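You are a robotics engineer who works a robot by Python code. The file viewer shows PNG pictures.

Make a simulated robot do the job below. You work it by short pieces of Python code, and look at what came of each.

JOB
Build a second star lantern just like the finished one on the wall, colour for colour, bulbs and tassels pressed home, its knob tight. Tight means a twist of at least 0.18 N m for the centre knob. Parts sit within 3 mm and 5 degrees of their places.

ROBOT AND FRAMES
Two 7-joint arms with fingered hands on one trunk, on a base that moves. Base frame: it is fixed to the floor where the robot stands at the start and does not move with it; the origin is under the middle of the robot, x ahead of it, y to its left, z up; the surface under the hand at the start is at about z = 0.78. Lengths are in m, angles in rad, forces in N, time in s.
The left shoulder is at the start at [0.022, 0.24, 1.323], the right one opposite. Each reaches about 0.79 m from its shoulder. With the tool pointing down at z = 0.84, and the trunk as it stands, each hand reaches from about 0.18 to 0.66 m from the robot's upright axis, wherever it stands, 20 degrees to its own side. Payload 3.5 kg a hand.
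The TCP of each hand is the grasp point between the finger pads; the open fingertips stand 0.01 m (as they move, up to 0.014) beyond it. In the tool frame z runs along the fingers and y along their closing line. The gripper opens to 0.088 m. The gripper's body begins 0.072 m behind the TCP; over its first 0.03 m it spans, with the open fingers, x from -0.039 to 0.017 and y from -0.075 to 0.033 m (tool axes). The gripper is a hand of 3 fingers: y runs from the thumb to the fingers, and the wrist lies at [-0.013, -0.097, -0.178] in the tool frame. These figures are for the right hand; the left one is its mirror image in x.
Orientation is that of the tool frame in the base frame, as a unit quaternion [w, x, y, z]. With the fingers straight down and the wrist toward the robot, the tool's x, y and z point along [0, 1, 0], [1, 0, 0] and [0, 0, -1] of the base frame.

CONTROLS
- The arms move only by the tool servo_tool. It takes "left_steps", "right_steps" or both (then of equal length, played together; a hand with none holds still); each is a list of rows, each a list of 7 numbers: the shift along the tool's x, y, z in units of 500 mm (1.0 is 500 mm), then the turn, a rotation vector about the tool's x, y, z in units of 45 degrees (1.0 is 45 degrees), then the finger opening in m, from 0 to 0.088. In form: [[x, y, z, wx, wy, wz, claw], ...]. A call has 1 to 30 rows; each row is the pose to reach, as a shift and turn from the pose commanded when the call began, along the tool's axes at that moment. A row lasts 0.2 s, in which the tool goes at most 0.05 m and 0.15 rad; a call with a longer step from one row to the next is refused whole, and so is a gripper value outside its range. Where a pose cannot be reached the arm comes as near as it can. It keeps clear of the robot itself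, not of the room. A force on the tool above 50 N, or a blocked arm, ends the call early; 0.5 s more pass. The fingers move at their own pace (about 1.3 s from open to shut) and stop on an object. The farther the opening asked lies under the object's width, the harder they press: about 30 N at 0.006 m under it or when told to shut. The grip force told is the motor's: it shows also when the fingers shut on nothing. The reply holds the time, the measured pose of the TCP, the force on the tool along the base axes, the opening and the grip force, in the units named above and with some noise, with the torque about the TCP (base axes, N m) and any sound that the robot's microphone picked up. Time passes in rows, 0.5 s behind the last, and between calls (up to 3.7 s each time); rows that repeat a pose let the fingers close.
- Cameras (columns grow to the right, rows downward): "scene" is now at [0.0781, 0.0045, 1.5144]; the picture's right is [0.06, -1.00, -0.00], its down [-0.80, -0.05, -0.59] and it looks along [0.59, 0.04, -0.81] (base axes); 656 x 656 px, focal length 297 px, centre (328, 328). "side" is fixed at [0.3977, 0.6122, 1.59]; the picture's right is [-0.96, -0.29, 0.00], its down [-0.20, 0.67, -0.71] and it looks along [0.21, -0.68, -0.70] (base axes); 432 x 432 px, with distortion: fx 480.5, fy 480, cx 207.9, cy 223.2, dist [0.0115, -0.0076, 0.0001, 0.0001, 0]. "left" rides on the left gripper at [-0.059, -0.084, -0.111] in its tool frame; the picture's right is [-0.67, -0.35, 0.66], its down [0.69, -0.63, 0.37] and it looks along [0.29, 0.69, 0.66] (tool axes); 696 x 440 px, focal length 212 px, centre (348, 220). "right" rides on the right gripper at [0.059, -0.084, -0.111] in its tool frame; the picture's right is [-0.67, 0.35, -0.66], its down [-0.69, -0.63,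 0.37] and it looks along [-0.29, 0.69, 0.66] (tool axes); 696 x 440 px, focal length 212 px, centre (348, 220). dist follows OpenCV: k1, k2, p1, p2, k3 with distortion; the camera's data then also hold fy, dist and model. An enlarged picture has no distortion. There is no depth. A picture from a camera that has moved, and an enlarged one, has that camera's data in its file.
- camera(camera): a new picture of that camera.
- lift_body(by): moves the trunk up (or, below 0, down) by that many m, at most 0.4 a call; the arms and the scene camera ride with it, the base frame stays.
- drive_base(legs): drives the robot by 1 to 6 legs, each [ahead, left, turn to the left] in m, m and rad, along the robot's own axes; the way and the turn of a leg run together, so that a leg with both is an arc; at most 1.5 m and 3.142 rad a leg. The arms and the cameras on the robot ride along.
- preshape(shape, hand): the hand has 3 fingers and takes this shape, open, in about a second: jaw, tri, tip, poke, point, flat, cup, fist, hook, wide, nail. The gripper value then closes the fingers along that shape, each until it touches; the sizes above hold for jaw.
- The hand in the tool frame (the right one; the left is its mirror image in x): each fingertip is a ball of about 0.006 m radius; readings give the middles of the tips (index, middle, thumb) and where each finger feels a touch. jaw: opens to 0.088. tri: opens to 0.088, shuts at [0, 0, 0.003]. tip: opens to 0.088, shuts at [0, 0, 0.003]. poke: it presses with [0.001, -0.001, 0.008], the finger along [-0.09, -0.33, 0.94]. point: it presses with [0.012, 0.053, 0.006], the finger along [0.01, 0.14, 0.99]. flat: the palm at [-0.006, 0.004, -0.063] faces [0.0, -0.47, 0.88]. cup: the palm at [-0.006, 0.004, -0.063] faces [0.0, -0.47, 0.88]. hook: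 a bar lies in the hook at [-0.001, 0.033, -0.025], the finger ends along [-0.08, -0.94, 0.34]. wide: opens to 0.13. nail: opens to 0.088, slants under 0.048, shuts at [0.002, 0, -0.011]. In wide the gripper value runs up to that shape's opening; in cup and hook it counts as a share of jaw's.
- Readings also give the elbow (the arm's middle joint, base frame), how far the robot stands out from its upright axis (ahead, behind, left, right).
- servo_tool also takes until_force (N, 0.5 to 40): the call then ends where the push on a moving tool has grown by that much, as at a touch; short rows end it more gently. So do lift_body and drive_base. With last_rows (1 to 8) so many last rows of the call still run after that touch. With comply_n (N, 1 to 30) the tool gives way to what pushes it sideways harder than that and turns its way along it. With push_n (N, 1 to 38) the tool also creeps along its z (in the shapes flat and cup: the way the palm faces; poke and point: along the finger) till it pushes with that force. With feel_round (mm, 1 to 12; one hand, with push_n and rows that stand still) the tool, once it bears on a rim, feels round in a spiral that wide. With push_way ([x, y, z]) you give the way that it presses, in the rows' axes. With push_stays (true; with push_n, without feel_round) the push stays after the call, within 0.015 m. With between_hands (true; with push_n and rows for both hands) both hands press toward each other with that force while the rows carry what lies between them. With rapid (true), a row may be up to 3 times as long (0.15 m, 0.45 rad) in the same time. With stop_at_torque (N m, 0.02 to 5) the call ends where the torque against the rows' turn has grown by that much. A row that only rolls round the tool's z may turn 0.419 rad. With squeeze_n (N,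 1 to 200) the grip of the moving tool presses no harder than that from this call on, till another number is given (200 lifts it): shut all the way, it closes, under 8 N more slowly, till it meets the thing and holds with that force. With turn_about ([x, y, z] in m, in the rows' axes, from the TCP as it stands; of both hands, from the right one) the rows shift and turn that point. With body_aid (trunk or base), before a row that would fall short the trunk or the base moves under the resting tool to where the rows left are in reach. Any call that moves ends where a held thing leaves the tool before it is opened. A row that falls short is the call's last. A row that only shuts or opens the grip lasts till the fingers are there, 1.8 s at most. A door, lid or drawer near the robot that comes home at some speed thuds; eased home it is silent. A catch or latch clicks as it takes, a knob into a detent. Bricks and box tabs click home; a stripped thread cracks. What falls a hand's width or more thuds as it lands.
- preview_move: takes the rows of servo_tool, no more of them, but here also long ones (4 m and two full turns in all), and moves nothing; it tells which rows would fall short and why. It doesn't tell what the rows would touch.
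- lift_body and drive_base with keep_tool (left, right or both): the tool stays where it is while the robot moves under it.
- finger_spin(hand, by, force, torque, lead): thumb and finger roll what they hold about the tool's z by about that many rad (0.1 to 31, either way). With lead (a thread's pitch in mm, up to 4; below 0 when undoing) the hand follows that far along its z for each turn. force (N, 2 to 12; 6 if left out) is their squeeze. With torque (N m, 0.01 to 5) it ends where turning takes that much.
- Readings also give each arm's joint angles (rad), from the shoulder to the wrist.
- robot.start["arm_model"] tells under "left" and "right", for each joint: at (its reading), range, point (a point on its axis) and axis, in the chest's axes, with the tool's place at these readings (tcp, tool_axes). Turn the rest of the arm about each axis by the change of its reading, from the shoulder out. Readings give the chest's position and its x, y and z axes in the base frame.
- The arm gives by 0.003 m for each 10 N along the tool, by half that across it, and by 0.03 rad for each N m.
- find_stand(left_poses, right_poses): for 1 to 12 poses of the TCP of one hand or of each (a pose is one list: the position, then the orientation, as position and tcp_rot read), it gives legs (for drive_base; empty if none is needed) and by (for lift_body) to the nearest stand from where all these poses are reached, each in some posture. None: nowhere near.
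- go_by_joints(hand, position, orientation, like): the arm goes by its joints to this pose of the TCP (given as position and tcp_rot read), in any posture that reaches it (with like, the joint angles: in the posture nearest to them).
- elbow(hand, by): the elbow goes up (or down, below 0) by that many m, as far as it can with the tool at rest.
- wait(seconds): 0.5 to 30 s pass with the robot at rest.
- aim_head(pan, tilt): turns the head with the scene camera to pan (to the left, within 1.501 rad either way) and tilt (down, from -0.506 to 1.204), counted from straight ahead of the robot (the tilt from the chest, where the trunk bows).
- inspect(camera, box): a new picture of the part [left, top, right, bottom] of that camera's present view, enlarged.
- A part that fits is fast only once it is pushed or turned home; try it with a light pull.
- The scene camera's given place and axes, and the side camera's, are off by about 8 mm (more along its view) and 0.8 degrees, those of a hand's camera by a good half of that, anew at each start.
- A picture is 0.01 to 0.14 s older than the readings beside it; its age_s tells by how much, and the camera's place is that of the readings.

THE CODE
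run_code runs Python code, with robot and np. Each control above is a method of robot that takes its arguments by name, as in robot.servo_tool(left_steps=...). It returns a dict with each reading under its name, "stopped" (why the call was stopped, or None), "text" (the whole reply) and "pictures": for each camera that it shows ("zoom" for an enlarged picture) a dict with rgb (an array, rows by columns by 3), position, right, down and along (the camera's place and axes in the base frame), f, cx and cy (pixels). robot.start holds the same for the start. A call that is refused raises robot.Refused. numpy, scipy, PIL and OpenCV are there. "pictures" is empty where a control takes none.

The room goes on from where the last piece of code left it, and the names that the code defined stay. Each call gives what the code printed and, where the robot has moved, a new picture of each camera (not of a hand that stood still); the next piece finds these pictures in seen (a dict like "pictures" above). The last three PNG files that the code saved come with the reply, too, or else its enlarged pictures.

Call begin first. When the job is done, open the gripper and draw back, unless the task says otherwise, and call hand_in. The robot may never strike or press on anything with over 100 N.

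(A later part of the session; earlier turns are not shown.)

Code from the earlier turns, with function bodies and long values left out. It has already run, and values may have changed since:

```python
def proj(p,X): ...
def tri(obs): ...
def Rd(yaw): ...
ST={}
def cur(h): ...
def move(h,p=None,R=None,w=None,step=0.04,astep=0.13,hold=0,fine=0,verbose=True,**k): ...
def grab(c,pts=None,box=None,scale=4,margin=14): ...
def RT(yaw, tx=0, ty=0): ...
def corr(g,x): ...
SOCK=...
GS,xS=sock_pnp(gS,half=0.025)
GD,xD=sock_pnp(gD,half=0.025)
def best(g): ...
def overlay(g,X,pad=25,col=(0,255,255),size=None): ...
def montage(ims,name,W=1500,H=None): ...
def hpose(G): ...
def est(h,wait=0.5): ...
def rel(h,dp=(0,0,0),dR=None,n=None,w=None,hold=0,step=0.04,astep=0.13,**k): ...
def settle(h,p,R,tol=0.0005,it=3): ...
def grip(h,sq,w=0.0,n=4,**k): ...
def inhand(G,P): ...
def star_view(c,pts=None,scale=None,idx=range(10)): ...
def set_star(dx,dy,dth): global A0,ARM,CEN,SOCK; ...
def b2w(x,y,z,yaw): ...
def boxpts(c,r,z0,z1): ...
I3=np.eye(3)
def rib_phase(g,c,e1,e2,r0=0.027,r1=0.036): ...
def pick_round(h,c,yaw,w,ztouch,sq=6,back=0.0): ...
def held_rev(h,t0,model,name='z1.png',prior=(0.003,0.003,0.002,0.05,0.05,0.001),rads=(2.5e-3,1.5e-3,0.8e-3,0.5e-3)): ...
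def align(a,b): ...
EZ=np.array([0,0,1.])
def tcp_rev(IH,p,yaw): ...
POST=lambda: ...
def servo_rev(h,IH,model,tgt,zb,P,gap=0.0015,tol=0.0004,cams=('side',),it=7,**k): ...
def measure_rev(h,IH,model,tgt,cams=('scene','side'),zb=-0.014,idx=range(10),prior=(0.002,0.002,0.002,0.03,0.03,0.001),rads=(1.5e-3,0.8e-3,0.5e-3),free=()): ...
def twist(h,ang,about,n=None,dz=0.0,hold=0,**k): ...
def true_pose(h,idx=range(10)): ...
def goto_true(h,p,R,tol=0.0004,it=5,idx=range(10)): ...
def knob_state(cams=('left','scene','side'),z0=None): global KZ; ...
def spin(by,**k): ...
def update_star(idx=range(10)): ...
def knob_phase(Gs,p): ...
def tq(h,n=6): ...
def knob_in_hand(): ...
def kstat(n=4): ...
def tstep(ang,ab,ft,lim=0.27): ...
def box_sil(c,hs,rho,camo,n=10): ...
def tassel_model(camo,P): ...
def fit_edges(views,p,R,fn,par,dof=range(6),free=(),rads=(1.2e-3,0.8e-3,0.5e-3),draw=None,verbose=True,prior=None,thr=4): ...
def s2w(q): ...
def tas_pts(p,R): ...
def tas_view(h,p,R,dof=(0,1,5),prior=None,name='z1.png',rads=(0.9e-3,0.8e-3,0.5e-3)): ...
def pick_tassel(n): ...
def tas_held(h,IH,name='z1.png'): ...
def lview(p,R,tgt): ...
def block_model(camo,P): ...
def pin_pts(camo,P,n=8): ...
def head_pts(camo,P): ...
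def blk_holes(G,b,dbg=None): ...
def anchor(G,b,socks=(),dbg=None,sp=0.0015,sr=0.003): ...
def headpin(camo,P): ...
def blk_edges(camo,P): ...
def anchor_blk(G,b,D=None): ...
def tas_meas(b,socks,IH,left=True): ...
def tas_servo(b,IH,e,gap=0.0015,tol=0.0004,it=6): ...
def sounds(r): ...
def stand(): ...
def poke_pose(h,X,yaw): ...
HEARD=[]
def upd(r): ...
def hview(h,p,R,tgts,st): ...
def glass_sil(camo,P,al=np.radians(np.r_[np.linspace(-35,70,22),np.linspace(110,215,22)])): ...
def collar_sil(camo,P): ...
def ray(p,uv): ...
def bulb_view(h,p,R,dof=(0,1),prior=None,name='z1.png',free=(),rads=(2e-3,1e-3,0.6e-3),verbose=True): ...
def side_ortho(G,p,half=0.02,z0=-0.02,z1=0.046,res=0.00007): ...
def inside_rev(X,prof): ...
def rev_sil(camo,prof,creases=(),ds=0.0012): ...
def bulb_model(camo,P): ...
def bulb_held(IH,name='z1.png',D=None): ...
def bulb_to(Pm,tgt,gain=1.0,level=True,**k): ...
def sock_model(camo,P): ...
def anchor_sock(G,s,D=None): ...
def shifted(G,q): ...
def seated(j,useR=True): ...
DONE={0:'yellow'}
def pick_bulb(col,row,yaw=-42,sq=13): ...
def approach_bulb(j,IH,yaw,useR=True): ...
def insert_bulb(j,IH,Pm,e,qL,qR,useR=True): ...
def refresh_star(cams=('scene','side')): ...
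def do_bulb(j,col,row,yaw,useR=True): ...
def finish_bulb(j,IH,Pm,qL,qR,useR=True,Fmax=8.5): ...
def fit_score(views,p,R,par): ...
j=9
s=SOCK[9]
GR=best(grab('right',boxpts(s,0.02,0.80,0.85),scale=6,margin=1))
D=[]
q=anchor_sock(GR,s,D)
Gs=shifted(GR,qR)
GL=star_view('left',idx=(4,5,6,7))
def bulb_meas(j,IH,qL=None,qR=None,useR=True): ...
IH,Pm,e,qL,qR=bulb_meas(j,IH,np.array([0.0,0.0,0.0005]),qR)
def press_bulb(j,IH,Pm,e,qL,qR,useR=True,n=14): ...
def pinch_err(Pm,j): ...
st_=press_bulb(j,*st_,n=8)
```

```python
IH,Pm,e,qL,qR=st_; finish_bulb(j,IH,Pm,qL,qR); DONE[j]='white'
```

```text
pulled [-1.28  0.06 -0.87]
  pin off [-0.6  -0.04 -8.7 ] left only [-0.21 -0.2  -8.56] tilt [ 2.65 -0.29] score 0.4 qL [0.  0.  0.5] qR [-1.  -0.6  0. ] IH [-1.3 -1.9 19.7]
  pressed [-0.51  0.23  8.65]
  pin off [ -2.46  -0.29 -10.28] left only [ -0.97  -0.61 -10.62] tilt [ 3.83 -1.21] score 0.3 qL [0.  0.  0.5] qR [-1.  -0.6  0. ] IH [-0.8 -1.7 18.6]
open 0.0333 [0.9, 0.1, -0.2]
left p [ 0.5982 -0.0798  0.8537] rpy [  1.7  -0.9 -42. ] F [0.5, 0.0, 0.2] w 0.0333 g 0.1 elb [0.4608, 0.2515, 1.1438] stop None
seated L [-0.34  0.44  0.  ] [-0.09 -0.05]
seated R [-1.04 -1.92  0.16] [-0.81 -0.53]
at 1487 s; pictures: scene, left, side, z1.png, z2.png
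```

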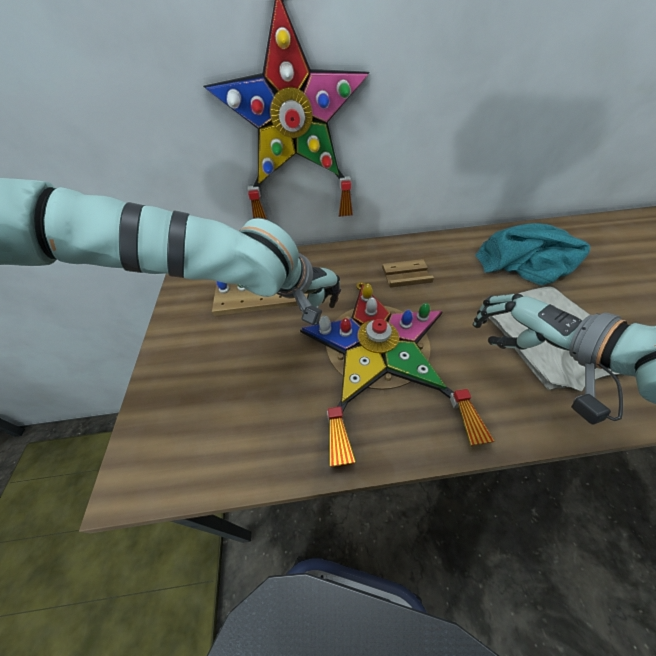

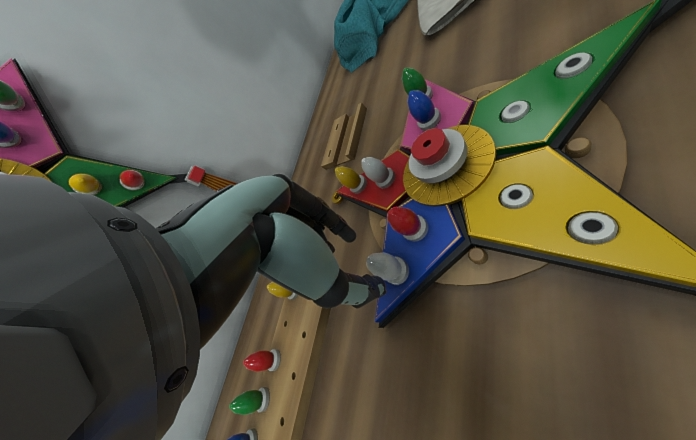

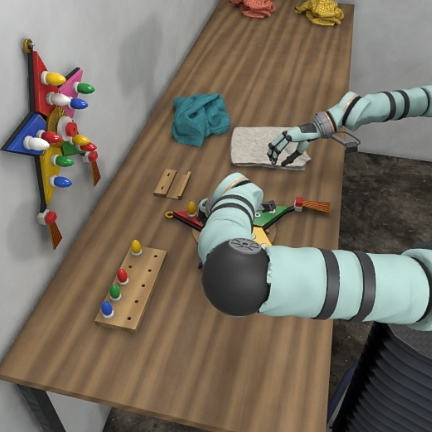

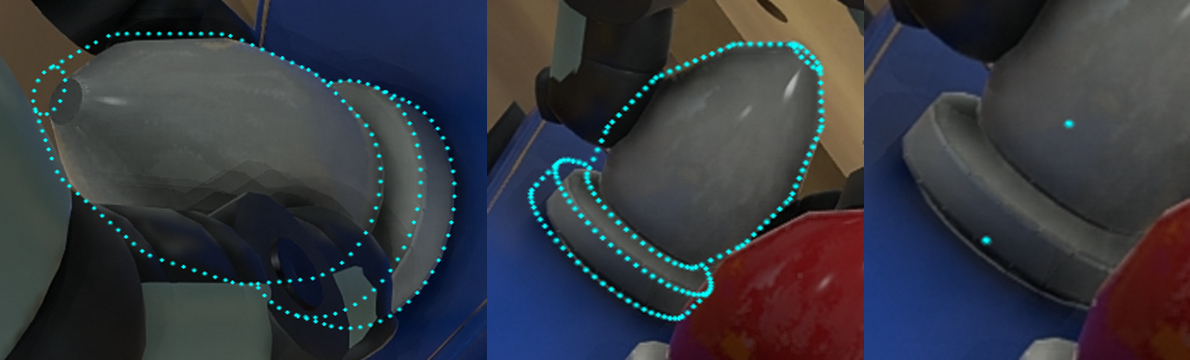

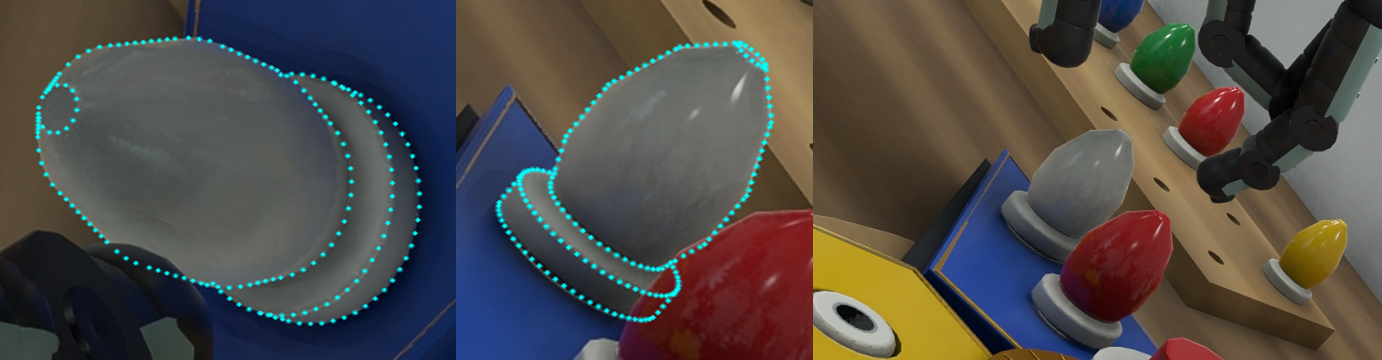

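```python
def insert_bulb(j,IH,Pm,e,qL,qR,useR=True):
    n0=len(HEARD); d=pinch_err(Pm,j)
    r=rel('left',np.r_[-0.5*d,-e[2]-0.003],n=8,until_force=3.5); s_=bulb_meas(j,IH,qL,qR,useR); globals()['st_']=s_
    assert s_[2][2]<-0.001
    s_=press_bulb(j,*s_,useR=useR); globals()['st_']=s_; assert len(HEARD)>n0
    return s_
do_bulb(6,'green',1,-80)
```

```text
settle left [ 0.7 -1.1 -0.3] 0.0079
  pick off (tool) [-0.77 -1.64  1.49]
  pick off (tool) [0.2  0.17 2.42]
  pick off (tool) [-0.25  0.25 -0.99]
grip 0.0121 13.0 [[-0.0002, 0.0104, 0.0044], [0.0074, -0.0031, -0.0471], [0.0002, -0.0163, 0.003]] [0.7, -1.5, -0.1] ['left_touch: [[0.0007, 0.0086, 0.0037], -, [0.0002, -0.0129, 0.0018]]', 'stops so far: 1']
  held [ 0.1 -1.5 20.4] [-0.2 -1.2] 0.012
star scene 4 [ 0.1  -0.04] -0.12
move err 0.0050 0.002 left p [ 0.5235 -0.1464  0.8981] rpy [ -0.2   1.3 -79.9] F [-0.6, -0.2, -0.8] w 0.0112 g 12.7 elb [0.4671, 0.2229, 1.1584] stop None
  pin off [-2.65 -1.51 17.  ] left only [-2.66 -1.56 16.97] tilt [ 0.05 -0.75] score 0.67 qL [-0.4  0.1  0. ] qR [-0.5 -0.8  0. ] IH [ 0.1 -2.3 20. ]
  pin off [-0.5   1.38  5.92] left only [-0.52  1.37  5.85] tilt [0.09 0.35] score 0.6 qL [-0.4  0.1  0. ] qR [-0.5 -0.8  0. ] IH [-0.4 -2.3 20.1]
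  pin off [0.39 1.07 1.6 ] left only [0.06 1.47 2.06] tilt [0.06 0.43] score 0.6 qL [-0.4  0.1  0. ] qR [-0.5 -0.8  0. ] IH [-0.5 -2.4 19.9]
  pin off [-1.02 -1.71  2.12] left only [-1.18 -1.64  1.97] tilt [-0.17  0.54] score 0.54 qL [-0.4  0.1  0. ] qR [-0.5 -0.8  0. ] IH [-0.4 -2.3 20.1]
  pin off [0.19 1.05 1.86] left only [-0.04  1.31  2.46] tilt [0.   0.25] score 0.57 qL [-0.4  0.1  0. ] qR [-0.5 -0.8  0. ] IH [-0.5 -2.4 19.9]
  pin off [ 0.25 -0.2   1.83] left only [-0.07  0.13  1.73] tilt [-0.25  0.73] score 0.42 qL [-0.4  0.1  0. ] qR [-0.5 -0.8  0. ] IH [-0.4 -2.4 20. ]
  pin off [-0.46 -0.5  -1.51] left only [-0.7  -0.24 -3.08] tilt [1.53 0.19] score 0.23 qL [-0.4  0.1  0. ] qR [-0.5 -0.8  0. ] IH [-0.5 -2.7 20. ]
  step 0 [ 0.3 -0.4] [0.27 0.15 2.73]
  pin off [-0.49 -0.51 -3.05] left only [-1.37  0.7  -2.8 ] tilt [1.5  1.07] score 0.34 qL [-0.4  0.1  0. ] qR [-0.5 -0.8  0. ] IH [-0.6 -2.4 19.6]
  step 1 [0.5 0.3] [0.01 1.16 3.99]
  pin off [ 0.05  0.27 -4.82] left only [-0.15  0.55 -4.28] tilt [ 1.04 -0.54] score 0.61 qL [-0.4  0.1  0. ] qR [-0.5 -0.8  0. ] IH [-0.6 -3.  19.1]
  step 2 [ 0.5 -0.1] [-0.22  0.43  7.1 ]
  pin off [ 0.15  0.44 -6.12] left only [-0.1   0.73 -5.66] tilt [-1.31 -0.39] score 0.62 qL [-0.4  0.1  0. ] qR [-0.5 -0.8  0. ] IH [ 0.2 -2.7 18.8]
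  step 3 [-0.5 -0. ] [ 0.14 -0.26  6.16]
  pin off [ 0.05  0.11 -8.67] left only [-0.33  0.96 -8.53] tilt [-1.11  0.95] score 0.33 qL [-0.4  0.1  0. ] qR [-0.5 -0.8  0. ] IH [-0.2 -2.8 18.6]
   >> ['heard: snap']
  step 4 [-0.5  0.5] [-0.12  1.74  7.01]
  pin off [  0.81   0.92 -10.66] left only [ 0.49  1.06 -9.67] tilt [-1.29 -1.21] score 0.47 qL [-0.4  0.1  0. ] qR [-0.5 -0.8  0. ] IH [-0.  -3.  18.7]
  pulled [-0.625  0.7   -1.105]
  pin off [ -0.04  -0.45 -10.2 ] left only [ -0.04  -0.5  -10.34] tilt [0.1  0.07] score 0.56 qL [-0.4  0.1  0. ] qR [-0.5 -0.8  0. ] IH [-0.6 -2.9 19.4]
  pressed [-0.23  2.82 12.47]
  pin off [ -0.26  -0.54 -10.46] left only [ -0.32  -0.47 -10.09] tilt [-0.06 -0.31] score 0.54 qL [-0.4  0.1  0. ] qR [-0.5 -0.8  0. ] IH [-0.2 -2.9 17.8]
open 0.0364 [-0.4, 0.7, -0.2]
left p [ 0.5197 -0.1476  0.8526] rpy [  0.1  -0.6 -79.9] F [-0.7, -0.2, -0.2] w 0.0364 g 0.1 elb [0.4731, 0.2223, 1.1292] stop None
seated L [ 0.01  1.17 -0.5 ] [-0.17 -0.1 ]
seated R [ 0.28  0.89 -0.5 ] [-0.24 -0.78]
at 1558 s; pictures: scene, left, side, z3.png, z1.png, z2.png
```

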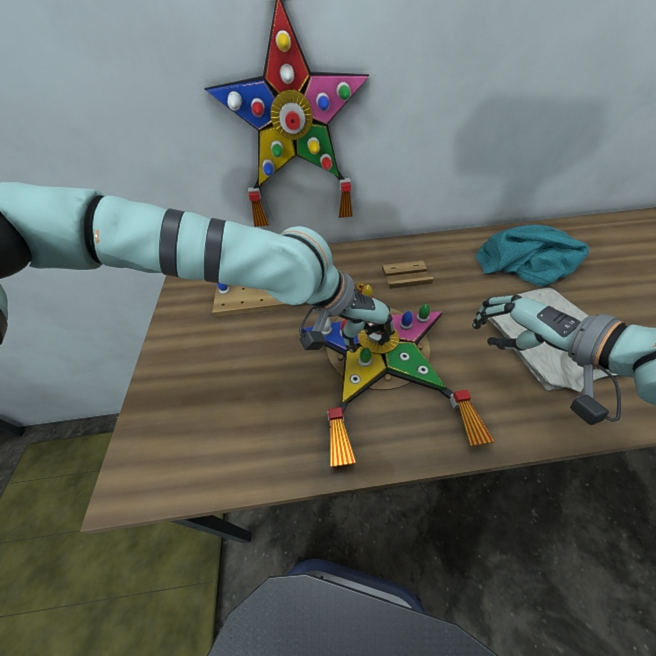

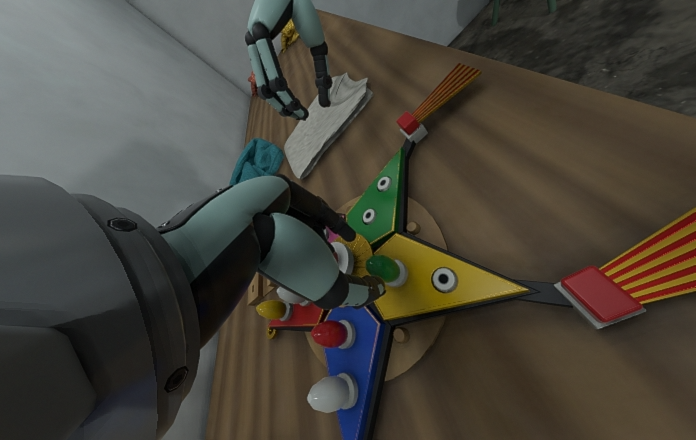

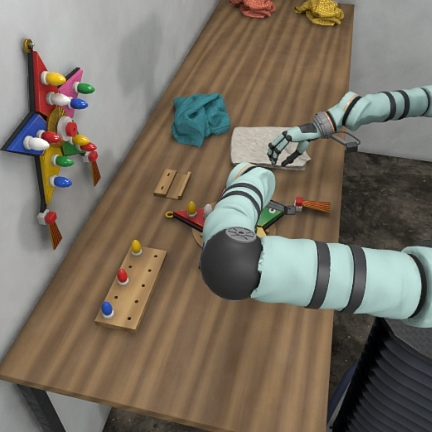

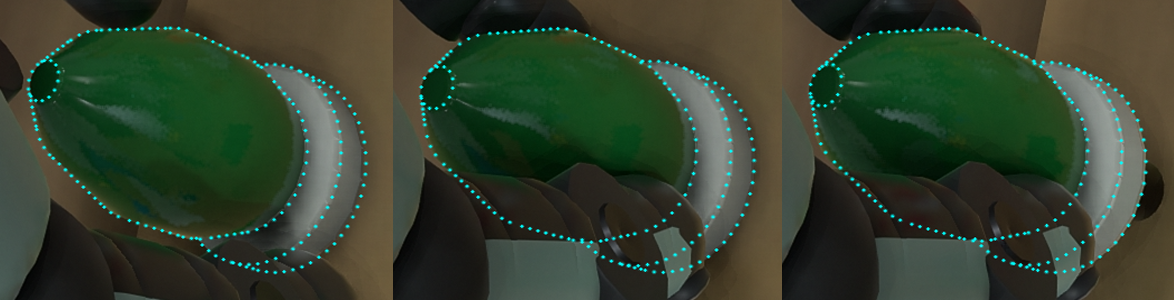

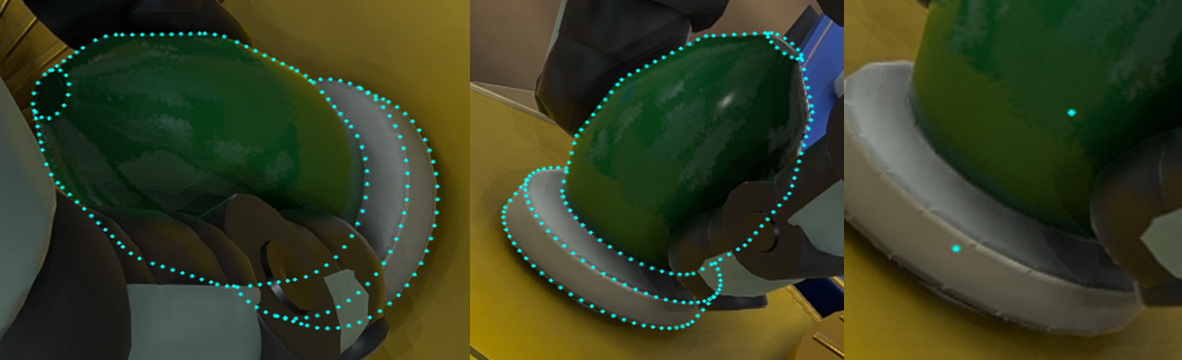

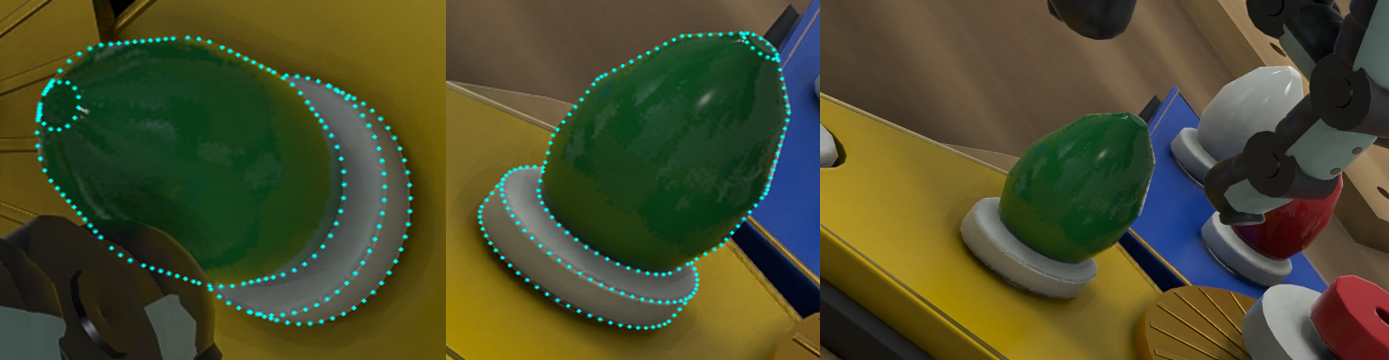

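```python
do_bulb(7,'blue',1,-82)
```

```text
settle left [-0.6 -2.   0.7] 0.0046
  pick off (tool) [0.48 0.16 1.82]
  pick off (tool) [ 0.1  -0.68  0.04]
grip 0.0156 13.0 [[-0.0003, 0.013, 0.0028], [0.0069, -0.0025, -0.0461], [0.0002, -0.0156, 0.0024]] [-0.1, -0.3, 0.0] ['left_touch: [[0.0001, 0.0098, 0.0028], -, [-0.0004, -0.0111, 0.0022]]', 'stops so far: 1']
  held [ 0.1 -0.4 19.8] [0.3 0.4] 0.0153
star scene 3 [-0.15 -0.67] 0.03
  pin off [ 0.08 -0.01 16.86] left only [-0.03  0.   16.89] tilt [-0.29 -0.  ] score 0.61 qL [-0.2  0.1  0. ] qR [0.4 1.3 0. ] IH [ 0.3 -0.5 20. ]
  pin off [0.85 0.44 6.51] left only [0.69 0.53 6.19] tilt [-0.28  0.38] score 0.45 qL [-0.2  0.1  0. ] qR [0.4 1.3 0. ] IH [ 0.3 -0.6 19.8]
  pin off [0.11 1.02 1.05] left only [-0.21  1.4   1.46] tilt [-0.16  0.18] score 0.62 qL [-0.2  0.1  0. ] qR [0.4 1.3 0. ] IH [ 0.2 -0.7 19.6]
  pin off [-1.12 -0.92  1.4 ] left only [-1.18 -0.94  0.88] tilt [-0.74  0.88] score 0.25 qL [-0.2  0.1  0. ] qR [0.4 1.3 0. ] IH [ 0.2 -0.7 19.6]
  pin off [-1.03 -0.34  1.02] left only [-1.12 -0.21  0.79] tilt [-0.48  0.66] score 0.26 qL [-0.2  0.1  0. ] qR [0.4 1.3 0. ] IH [ 0.2 -0.7 19.7]
  pin off [0.93 1.15 1.22] left only [0.51 1.64 2.11] tilt [-0.18  0.01] score 0.6 qL [-0.2  0.1  0. ] qR [0.4 1.3 0. ] IH [ 0.2 -0.7 19.6]
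  pin off [-0.03 -0.45  0.86] left only [-0.24 -0.23  1.31] tilt [-0.21  0.04] score 0.59 qL [-0.2  0.1  0. ] qR [0.4 1.3 0. ] IH [ 0.2 -0.6 19.7]
  pin off [ 0.08  0.15 -1.87] left only [-0.    0.22 -1.84] tilt [-0.82  0.25] score 0.65 qL [-0.2  0.1  0. ] qR [0.4 1.3 0. ] IH [ 0.4 -0.7 19.4]
  step 0 [-0.3  0.3] [-0.08 -0.12  2.8 ]
  pin off [-0.35 -0.53 -3.63] left only [-0.93  0.49 -3.69] tilt [-0.61  0.85] score 0.28 qL [-0.2  0.1  0. ] qR [0.4 1.3 0. ] IH [ 0.5 -0.7 19.2]
  step 1 [-0.4  0.2] [0.04 0.71 4.58]
  pin off [ 0.21  0.58 -5.13] left only [-0.16  1.05 -4.47] tilt [-0.73 -0.51] score 0.64 qL [-0.2  0.1  0. ] qR [0.4 1.3 0. ] IH [ 0.3 -0.8 19.3]
  step 2 [-0.3 -0. ] [-0.46  0.99  7.09]
  pin off [ 0.58  0.95 -6.3 ] left only [ 0.63  0.66 -6.06] tilt [-2.29 -1.35] score 0.41 qL [-0.2  0.1  0. ] qR [0.4 1.3 0. ] IH [ 0.6 -1.  19. ]
  step 3 [-0.8 -0.3] [-1.03  0.39  8.07]
  pin off [-0.02 -0.26 -7.46] left only [-0.78  1.15 -7.2 ] tilt [-1.3   0.28] score 0.32 qL [-0.2  0.1  0. ] qR [0.4 1.3 0. ] IH [ 0.2 -0.9 19. ]
   >> ['heard: snap']
  step 4 [-0.6  0. ] [-0.45 -0.57  5.95]
  pin off [ 0.02  0.03 -9.65] left only [ -0.23   0.57 -10.8 ] tilt [1.22 1.66] score 0.3 qL [-0.2  0.1  0. ] qR [0.4 1.3 0. ] IH [-0.5 -0.1 19.7]
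  pulled [-0.52  0.28 -1.17]
  pin off [ 0.4   0.88 -9.79] left only [ 0.18  1.02 -9.16] tilt [ 1.75 -0.96] score 0.52 qL [-0.2  0.1  0. ] qR [0.4 1.3 0. ] IH [-0.6 -0.9 20.2]
  pressed [-1.44  2.59 10.03]
  pin off [  0.24  -0.17 -11.22] left only [ -0.76   1.34 -10.82] tilt [0.1  0.66] score 0.3 qL [-0.2  0.1  0. ] qR [0.4 1.3 0. ] IH [-0.3 -1.4 18.5]
open 0.0343 [-0.2, 0.0, -0.4]
left p [ 0.4858 -0.1257  0.8526] rpy [  0.8  -0.5 -82.1] F [0.6, -0.3, -0.1] w 0.0343 g 0.0 elb [0.4656, 0.2481, 1.1258] stop None
seated L [-0.87  0.9  -0.08] [ 0.05 -0.17]
seated R [ 0.2   1.32 -0.28] [ 0.05 -0.57]
at 1624 s; pictures: scene, left, side, z3.png, z1.png, z2.png
```

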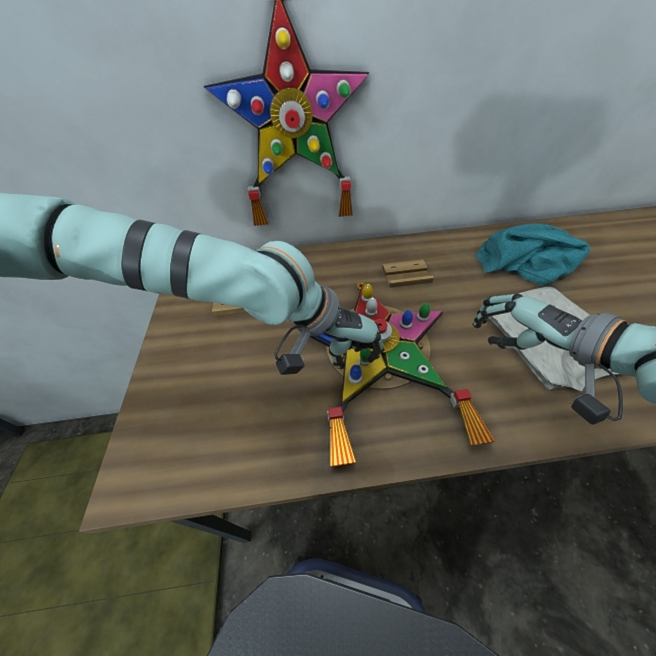

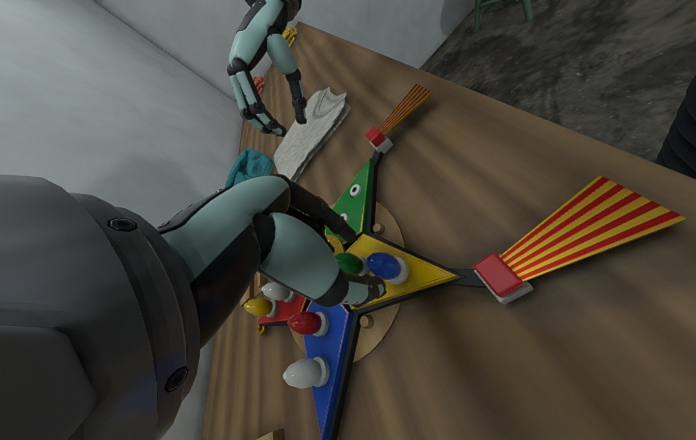

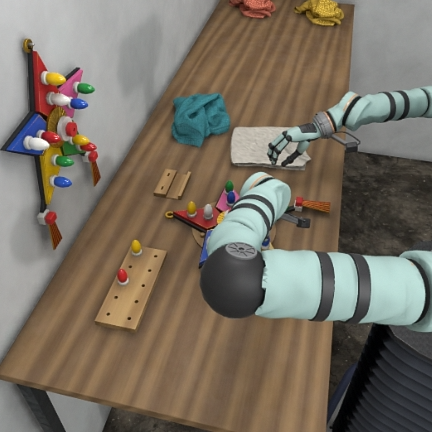

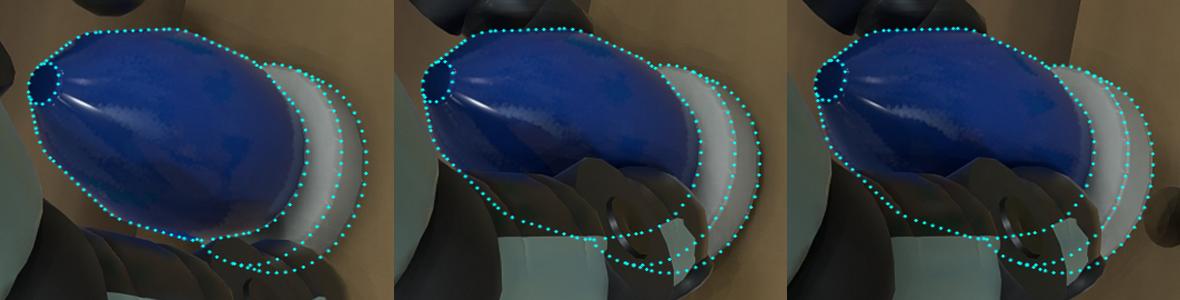

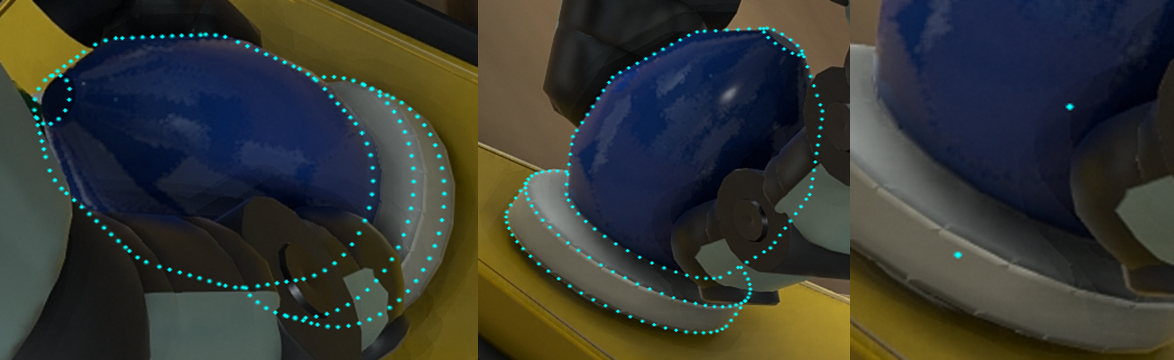

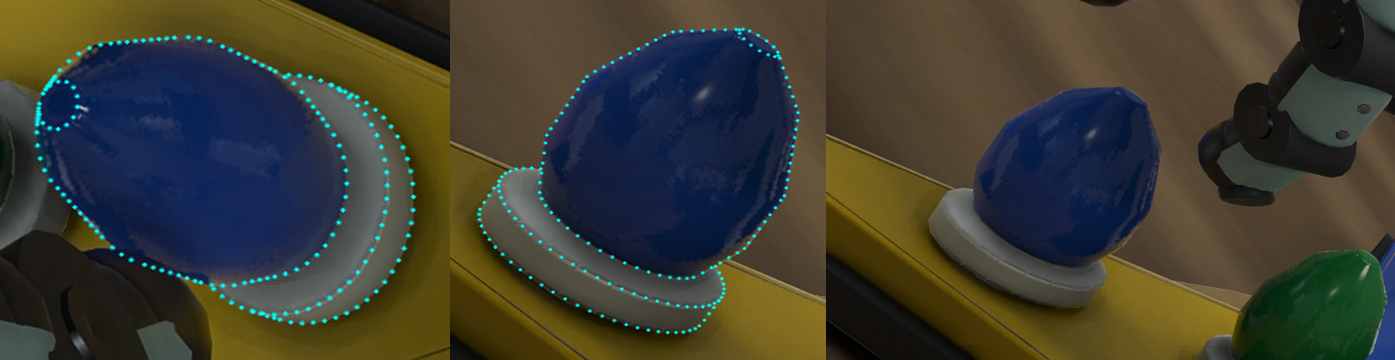

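```python
move('right',[0.53,-0.39,0.90],RT(45,-30,0),step=0.02); move('right',[0.56,-0.43,0.87],RT(60,-30,0),step=0.02,hold=2)
do_bulb(4,'yellow',1,-46)
```

```text
move err 0.0025 0.008 right p [ 0.5289 -0.3921  0.8991] rpy [  0.2 -30.3  44.6] F [-0.6, -0.9, -0.2] w 0.0194 g 0.1 elb [0.1276, -0.5754, 0.9941] stop None
move err 0.0025 0.003 right p [ 0.56   -0.4319  0.8683] rpy [  0.1 -30.   60.1] F [0.3, -0.4, 0.3] w 0.0195 g 0.1 elb [0.1962, -0.53, 0.9727] stop None
move err 0.0050 0.006 left p [ 0.754  -0.0292  0.8447] rpy [ -0.3   0.1 -42. ] F [-0.2, -0.4, 0.7] w 0.0343 g 0.0 elb [0.4749, 0.2267, 1.1026] stop None
settle left [ 0.1  1.2 -0.7] 0.0055
  pick off (tool) [-1.81 -0.63  1.36]
  pick off (tool) [ 0.24 -0.28  2.5 ]
  pick off (tool) [0.64 0.39 0.02]
  pick off (tool) [ 0.57  0.14 -0.39]
grip 0.017 5.5 [[-0.0004, 0.0145, 0.0033], [0.0068, -0.0032, -0.0457], [0.0002, -0.014, 0.0019]] [-0.1, -0.2, 0.2] ['left_touch: [[0.0013, 0.0112, 0.003], -, [0.0001, -0.0103, 0.0024]]', 'stops so far: 1']
  held [ 1.7  1.  20.8] [-0.1  0.8] 0.017
move err 0.0043 0.008 left p [ 0.5214 -0.2211  0.904 ] rpy [ -0.4  -0.6 -45.7] F [-0.5, 0.2, 0.0] w 0.0184 g 5.9 elb [0.4718, 0.1299, 1.1871] stop None
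  pin off [ 0.38  0.53 15.9 ] left only [ 0.99  0.35 14.97] tilt [-0.52  0.03] score 0.62 qL [-0.3  0.5  0. ] qR [0.5 0.3 0. ] IH [ 1.6  0.4 20. ]
  pin off [-0.26 -0.97  6.64] left only [-0.26 -0.74  6.12] tilt [-0.99  2.03] score 0.4 qL [-0.3  0.5  0. ] qR [0.5 0.3 0. ] IH [ 0.8  0.7 20.2]
  pin off [1.27 0.14 1.27] left only [ 1.85 -0.    0.58] tilt [-1.02  1.05] score 0.53 qL [-0.3  0.5  0. ] qR [0.5 0.3 0. ] IH [ 1.6  0.8 20.2]
  pin off [-0.27 -0.13  1.25] left only [ 0.03 -0.16  0.45] tilt [-0.73  1.01] score 0.54 qL [-0.3  0.5  0. ] qR [0.5 0.3 0. ] IH [ 1.5  0.9 20.6]
  pin off [-0.01  0.26 -1.79] left only [ 0.4   0.36 -2.85] tilt [-2.09  0.98] score 0.38 qL [-0.3  0.5  0. ] qR [0.5 0.3 0. ] IH [ 1.8  0.8 19.9]
  step 0 [-1.   0.7] [-0.59  0.33  2.07]
  pin off [ 0.13  0.34 -3.74] left only [-0.01  0.54 -4.24] tilt [-1.64 -1.04] score 0.44 qL [-0.3  0.5  0. ] qR [0.5 0.3 0. ] IH [ 2.3  0.3 19.6]
  step 1 [-0.7 -0.3] [-0.02 -0.63  3.29]
  pin off [ 1.94 -0.68 -6.93] left only [ 2.09 -0.75 -7.36] tilt [-0.94 -0.37] score 0.15 qL [-0.3  0.5  0. ] qR [0.5 0.3 0. ] IH [ 3.2  2.1 21.7]
  step 2 [ 0.3 -0.4] [-1.26 -0.58  5.78]
  pin off [ 3.12 -0.99 -9.73] left only [ 3.07 -0.93 -9.87] tilt [ 0.36 -0.34] score 0.15 qL [-0.3  0.5  0. ] qR [0.5 0.3 0. ] IH [ 3.4  2.4 22. ]
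  step 3 [ 1.3 -0.5] [ 0.27 -1.13  6.32]
  pin off [-0.14  0.28 -6.04] left only [ 1.36 -0.06 -8.23] tilt [-0.47  0.78] score 0.5 qL [-0.3  0.5  0. ] qR [0.5 0.3 0. ] IH [ 3.   1.8 20.4]
  step 4 [-0.3  0.4] [ 0.09 -0.76  5.81]
  pin off [ 0.2   0.89 -8.44] left only [  1.42   0.14 -10.06] tilt [-0.79 -0.5 ] score 0.39 qL [-0.3  0.5  0. ] qR [0.5 0.3 0. ] IH [ 3.   1.4 20.3]
   >> ['heard: snap']
  step 5 [-0.3  0.1] [ 0.03 -1.97  5.98]
  pin off [ -0.31  -0.66 -10.25] left only [  0.44  -0.68 -12.28] tilt [-0.66  1.09] score 0.25 qL [-0.3  0.5  0. ] qR [0.5 0.3 0. ] IH [ 2.2  1.6 19.2]
  pulled [ 0.01  -0.5   -2.825]
  pin off [  4.3    1.63 -19.21] left only [  3.64  -0.55 -20.54] tilt [ 7.62 -8.59] score 0.12 qL [-0.3  0.5  0. ] qR [0.5 0.3 0. ] IH [ 5.9  6.1 29.4]
  pressed [-4.77 -6.32  7.53]
  pin off [  6.35  -3.06 -29.67] left only [  5.23  -2.54 -28.63] tilt [ 8.11 -4.73] score 0.1 qL [-0.3  0.5  0. ] qR [0.5 0.3 0. ] IH [ 7.5  7.9 33.2]
open 0.0367 [-1.5, -1.0, 3.4]
left p [ 0.5197 -0.2188  0.849 ] rpy [  1.   -1.6 -46. ] F [-0.1, 0.2, -0.4] w 0.0363 g 0.1 elb [0.4801, 0.1223, 1.1441] stop None
seated L [0.57 2.16 1.14] [-2.39 -3.36]
seated R [1.07 2.45 0.18] [2.5  2.03]
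at 1704 s; pictures: scene, right, left, side, z3.png, z1.png, z2.png
```

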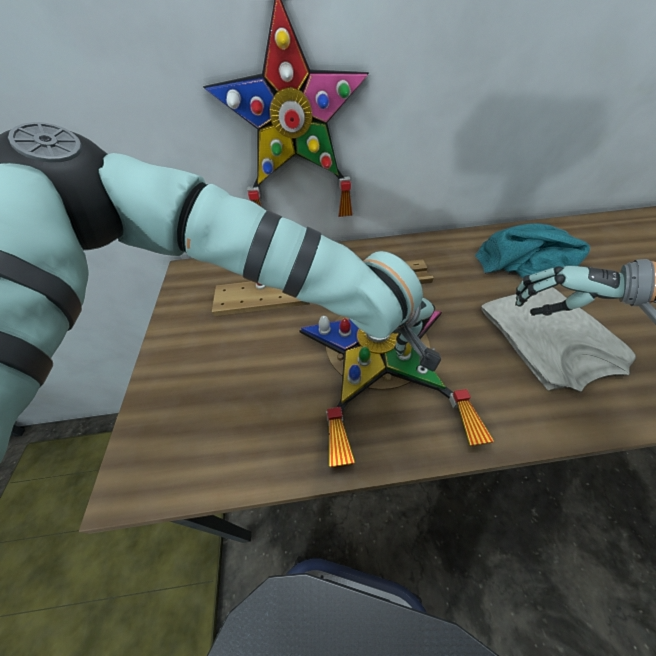

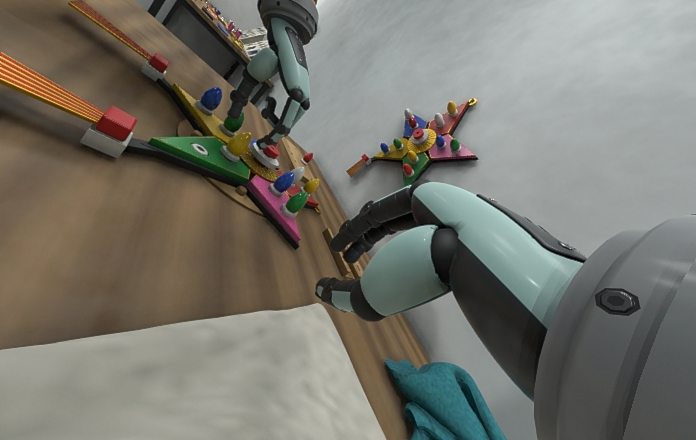

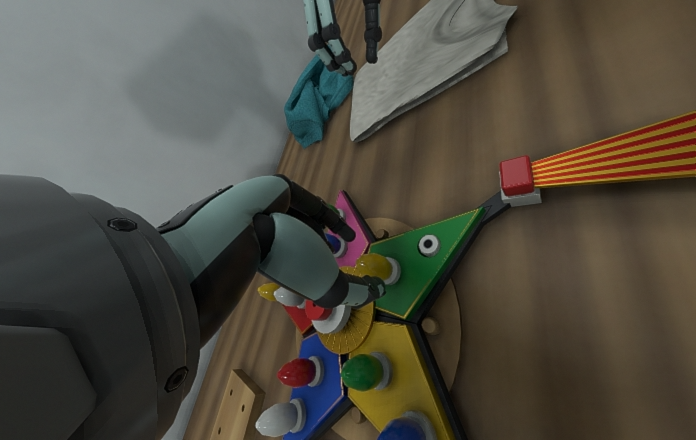

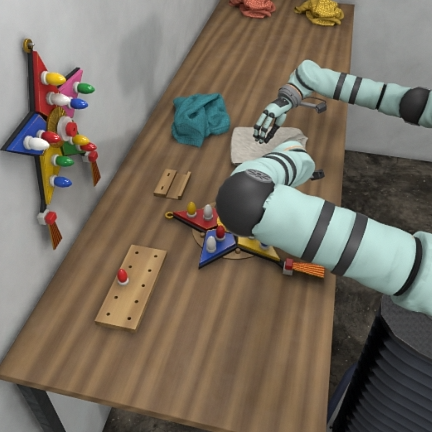

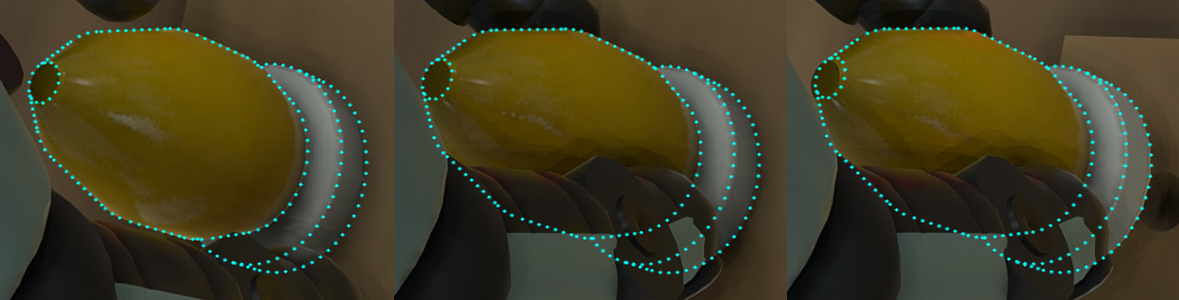

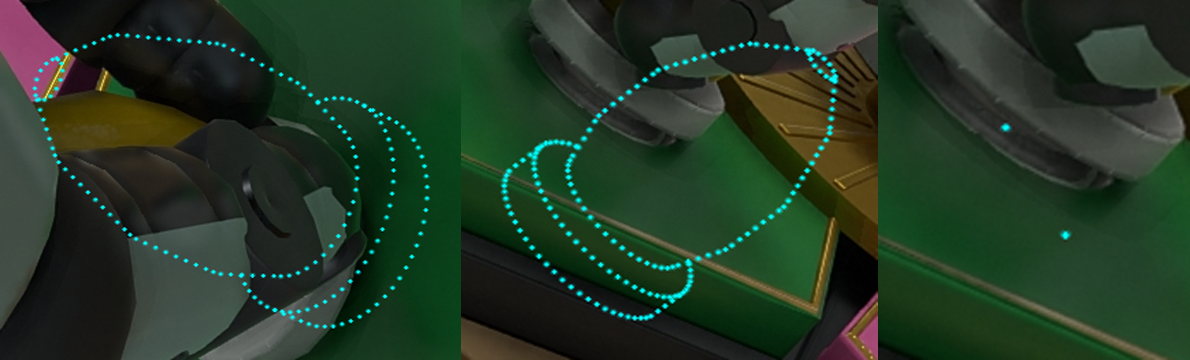

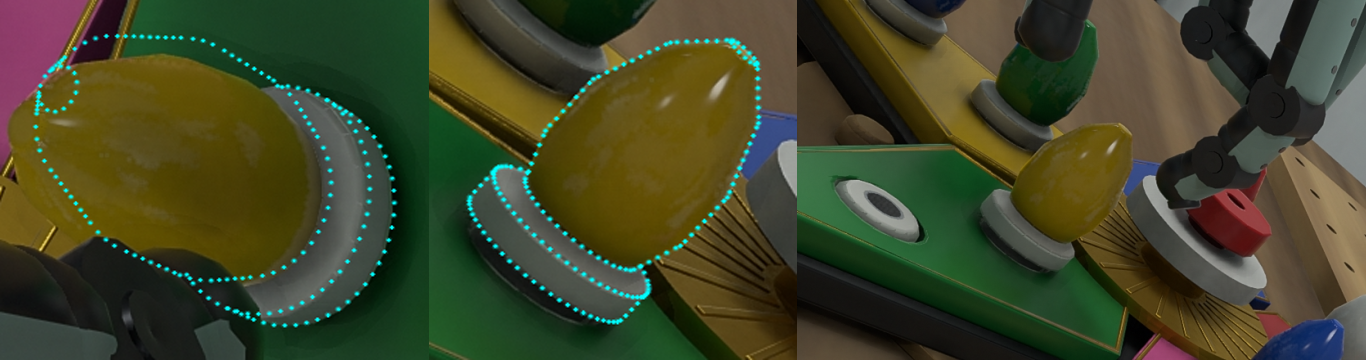

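```python
DONE.pop(4,None)
def bulb_pose(j,cams=('left','right'),name='z2.png',sock=None):
    s=SOCK[j]; upd(robot.wait(seconds=0.5)); vs=[]
    for c in cams:
        X=boxpts(s,0.018,0.80,0.845)
        if sock is not None: X=np.vstack([X,boxpts(SOCK[sock],0.01,0.80,0.803)])
        g=grab(c,X,scale=6,margin=2); g=best(g) if c in('left','right') else corr(g,xS if c=='scene' else xD)
        if sock is not None: g=shifted(g,anchor_sock(g,SOCK[sock]))
        vs.append(g)
    res=[]
    for tx in(-6,0,6):
        for ty in(-6,0,6):
            R0=align(EZ,np.array([np.radians(tx),np.radians(ty),1])); par=dict(zmin=0)
            q,Rq,_=fit_edges(vs,s+0.004*R0[:,2]*[1,1,0]+[0,0,0.0008],R0,bulb_model,par,dof=range(5),prior=(0.002,0.002,0.002,0.08,0.08,0.01),rads=(2e-3,1e-3,0.5e-3),verbose=False)
            res.append((np.mean([fit_score([g],q,Rq,par) for g in vs]),q,Rq))
    sc,p,R=max(res,key=lambda t:t[0]); montage([overlay(g,bulb_model(R.T@(g['position']-p),par)[0]@R.T+p) for g in vs],name,H=400)
    print('bulb',j,((p-s)*1000).round(2),'tilt',np.degrees(R[:2,2]).round(2),'score',round(sc,2)); return p,R
rel('left',[0,0,0.012],n=3)
Pm=bulb_pose(4,sock=5); print(HEARD[-3:])
```

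```text
bulb 4 [0.15 0.23 0.86] tilt [2.73 1.97] score 0.73
[(None, ['heard: snap']), (None, ['heard: snap']), (None, ['heard: snap'])]
at 1705 s; pictures: scene, left, side, z2.png
```

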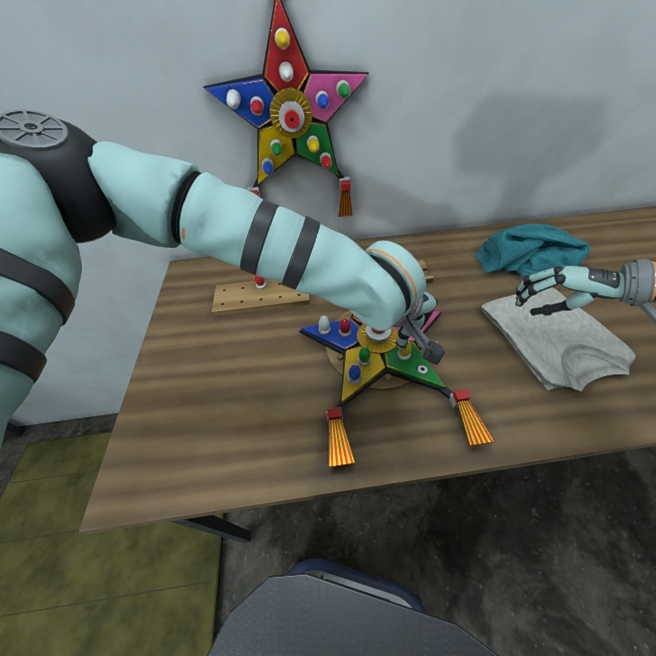

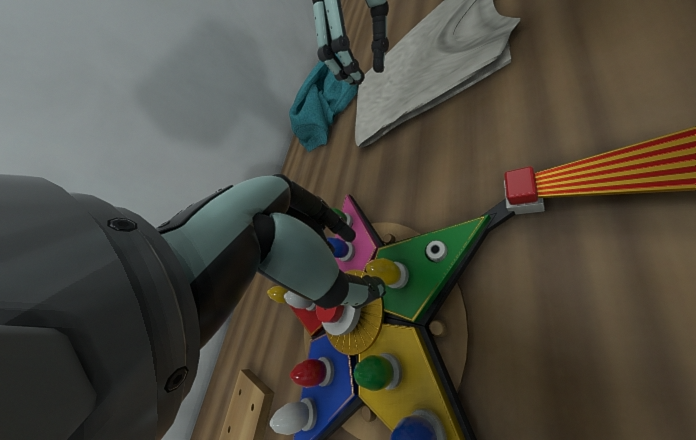

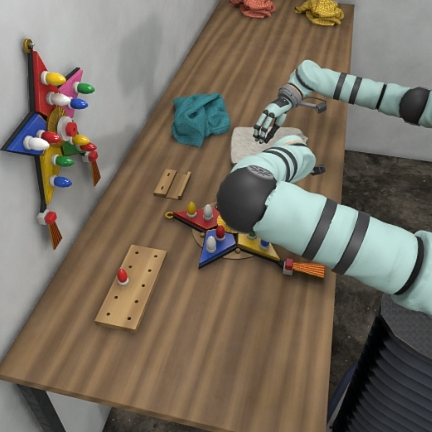

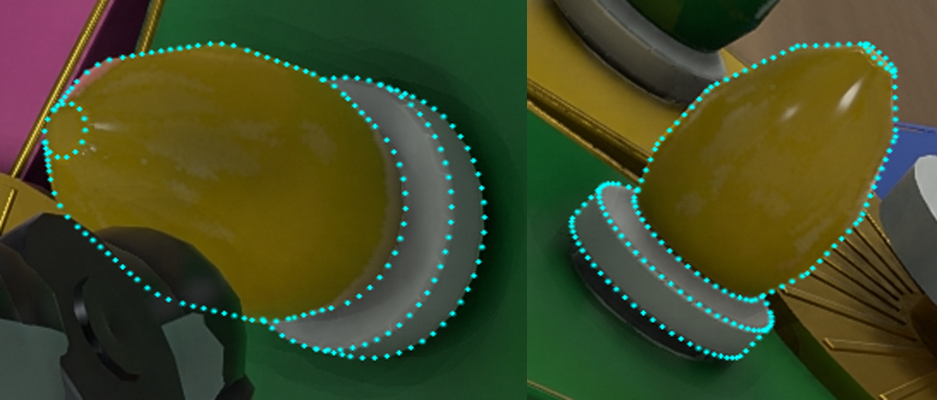

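```python
def regrip(j,P0,yaw,sq=13):
    Rt=Rd(yaw); p,R=P0; off=Rt@[0,0.0008,0]; gp=p+R@[0,0,0.0205]+off
    settle('left',gp+[0,0,0.03],Rt,tol=0.001,it=2)
    r=rel('left',[0,0,-0.028],n=10,until_force=2.5); assert not r['stopped']
    for i in range(6):
        upd(robot.wait(seconds=0.5)); G=best(grab('left',boxpts(p,0.012,p[2],p[2]+0.04),scale=6,margin=4)); D=[]
        q,Rq,_=fit_edges([G],p,R,bulb_model,dict(zmin=0),dof=(0,1),rads=(2.5e-3,1.2e-3,0.6e-3),draw=D,verbose=False)
        e=q+R@[0,0,0.0205]+off-hpose(G)[0]; et=Rt.T@e; print('  off (tool)',(et*1000).round(2),round(fit_score([G],q,Rq,dict(zmin=0)),2))
        if abs(et[0]+0.0002)<0.0005 and abs(et[1])<0.001 and abs(et[2])<0.0015: break
        rel('left',0.7*e,n=2)
    grip('left',sq); IH=inhand(G,(q,Rq)); IH,G,P=bulb_held(IH,D=D); montage(D,'z3.png',H=300); print((IH[0]*1000).round(1),ST['left_grasp_force']); return IH
GR=best(grab('right',boxpts(SOCK[5],0.012,0.80,0.803),scale=6,margin=2)); qR=anchor_sock(GR,SOCK[5])
GL=best(grab('left',boxpts(SOCK[5],0.012,0.80,0.803),scale=6,margin=2)); qL=anchor_sock(GL,SOCK[5]); print(qL,qR)
m=(qL+qR)/2; set_star(m[0],m[1],0); qL=qL-m; qR=qR-m
IH=regrip(4,(Pm[0]+m+qL,Pm[1]),-46)
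```

```text
[0.0005 0.0013 0.    ] [0.0005 0.0005 0.    ]
settle left [1.9 0.5 0.1] 0.0041
  off (tool) [-1.28 -1.02  2.33] 0.78
  off (tool) [-0.59 -0.04  0.69] 0.76
grip 0.0163 13.2 [[0.0004, 0.0128, 0.0034], [0.0077, -0.0029, -0.0458], [0.0001, -0.0155, 0.0018]] [-0.1, -0.7, -0.4] ['left_touch: [[-0.0007, 0.0095, 0.0023], -, [0.0001, -0.0105, 0.0021]]', 'stops so far: 1']
[-2.3 -1.6 19.5] 12.8
at 1714 s; pictures: scene, left, side, z3.png
```

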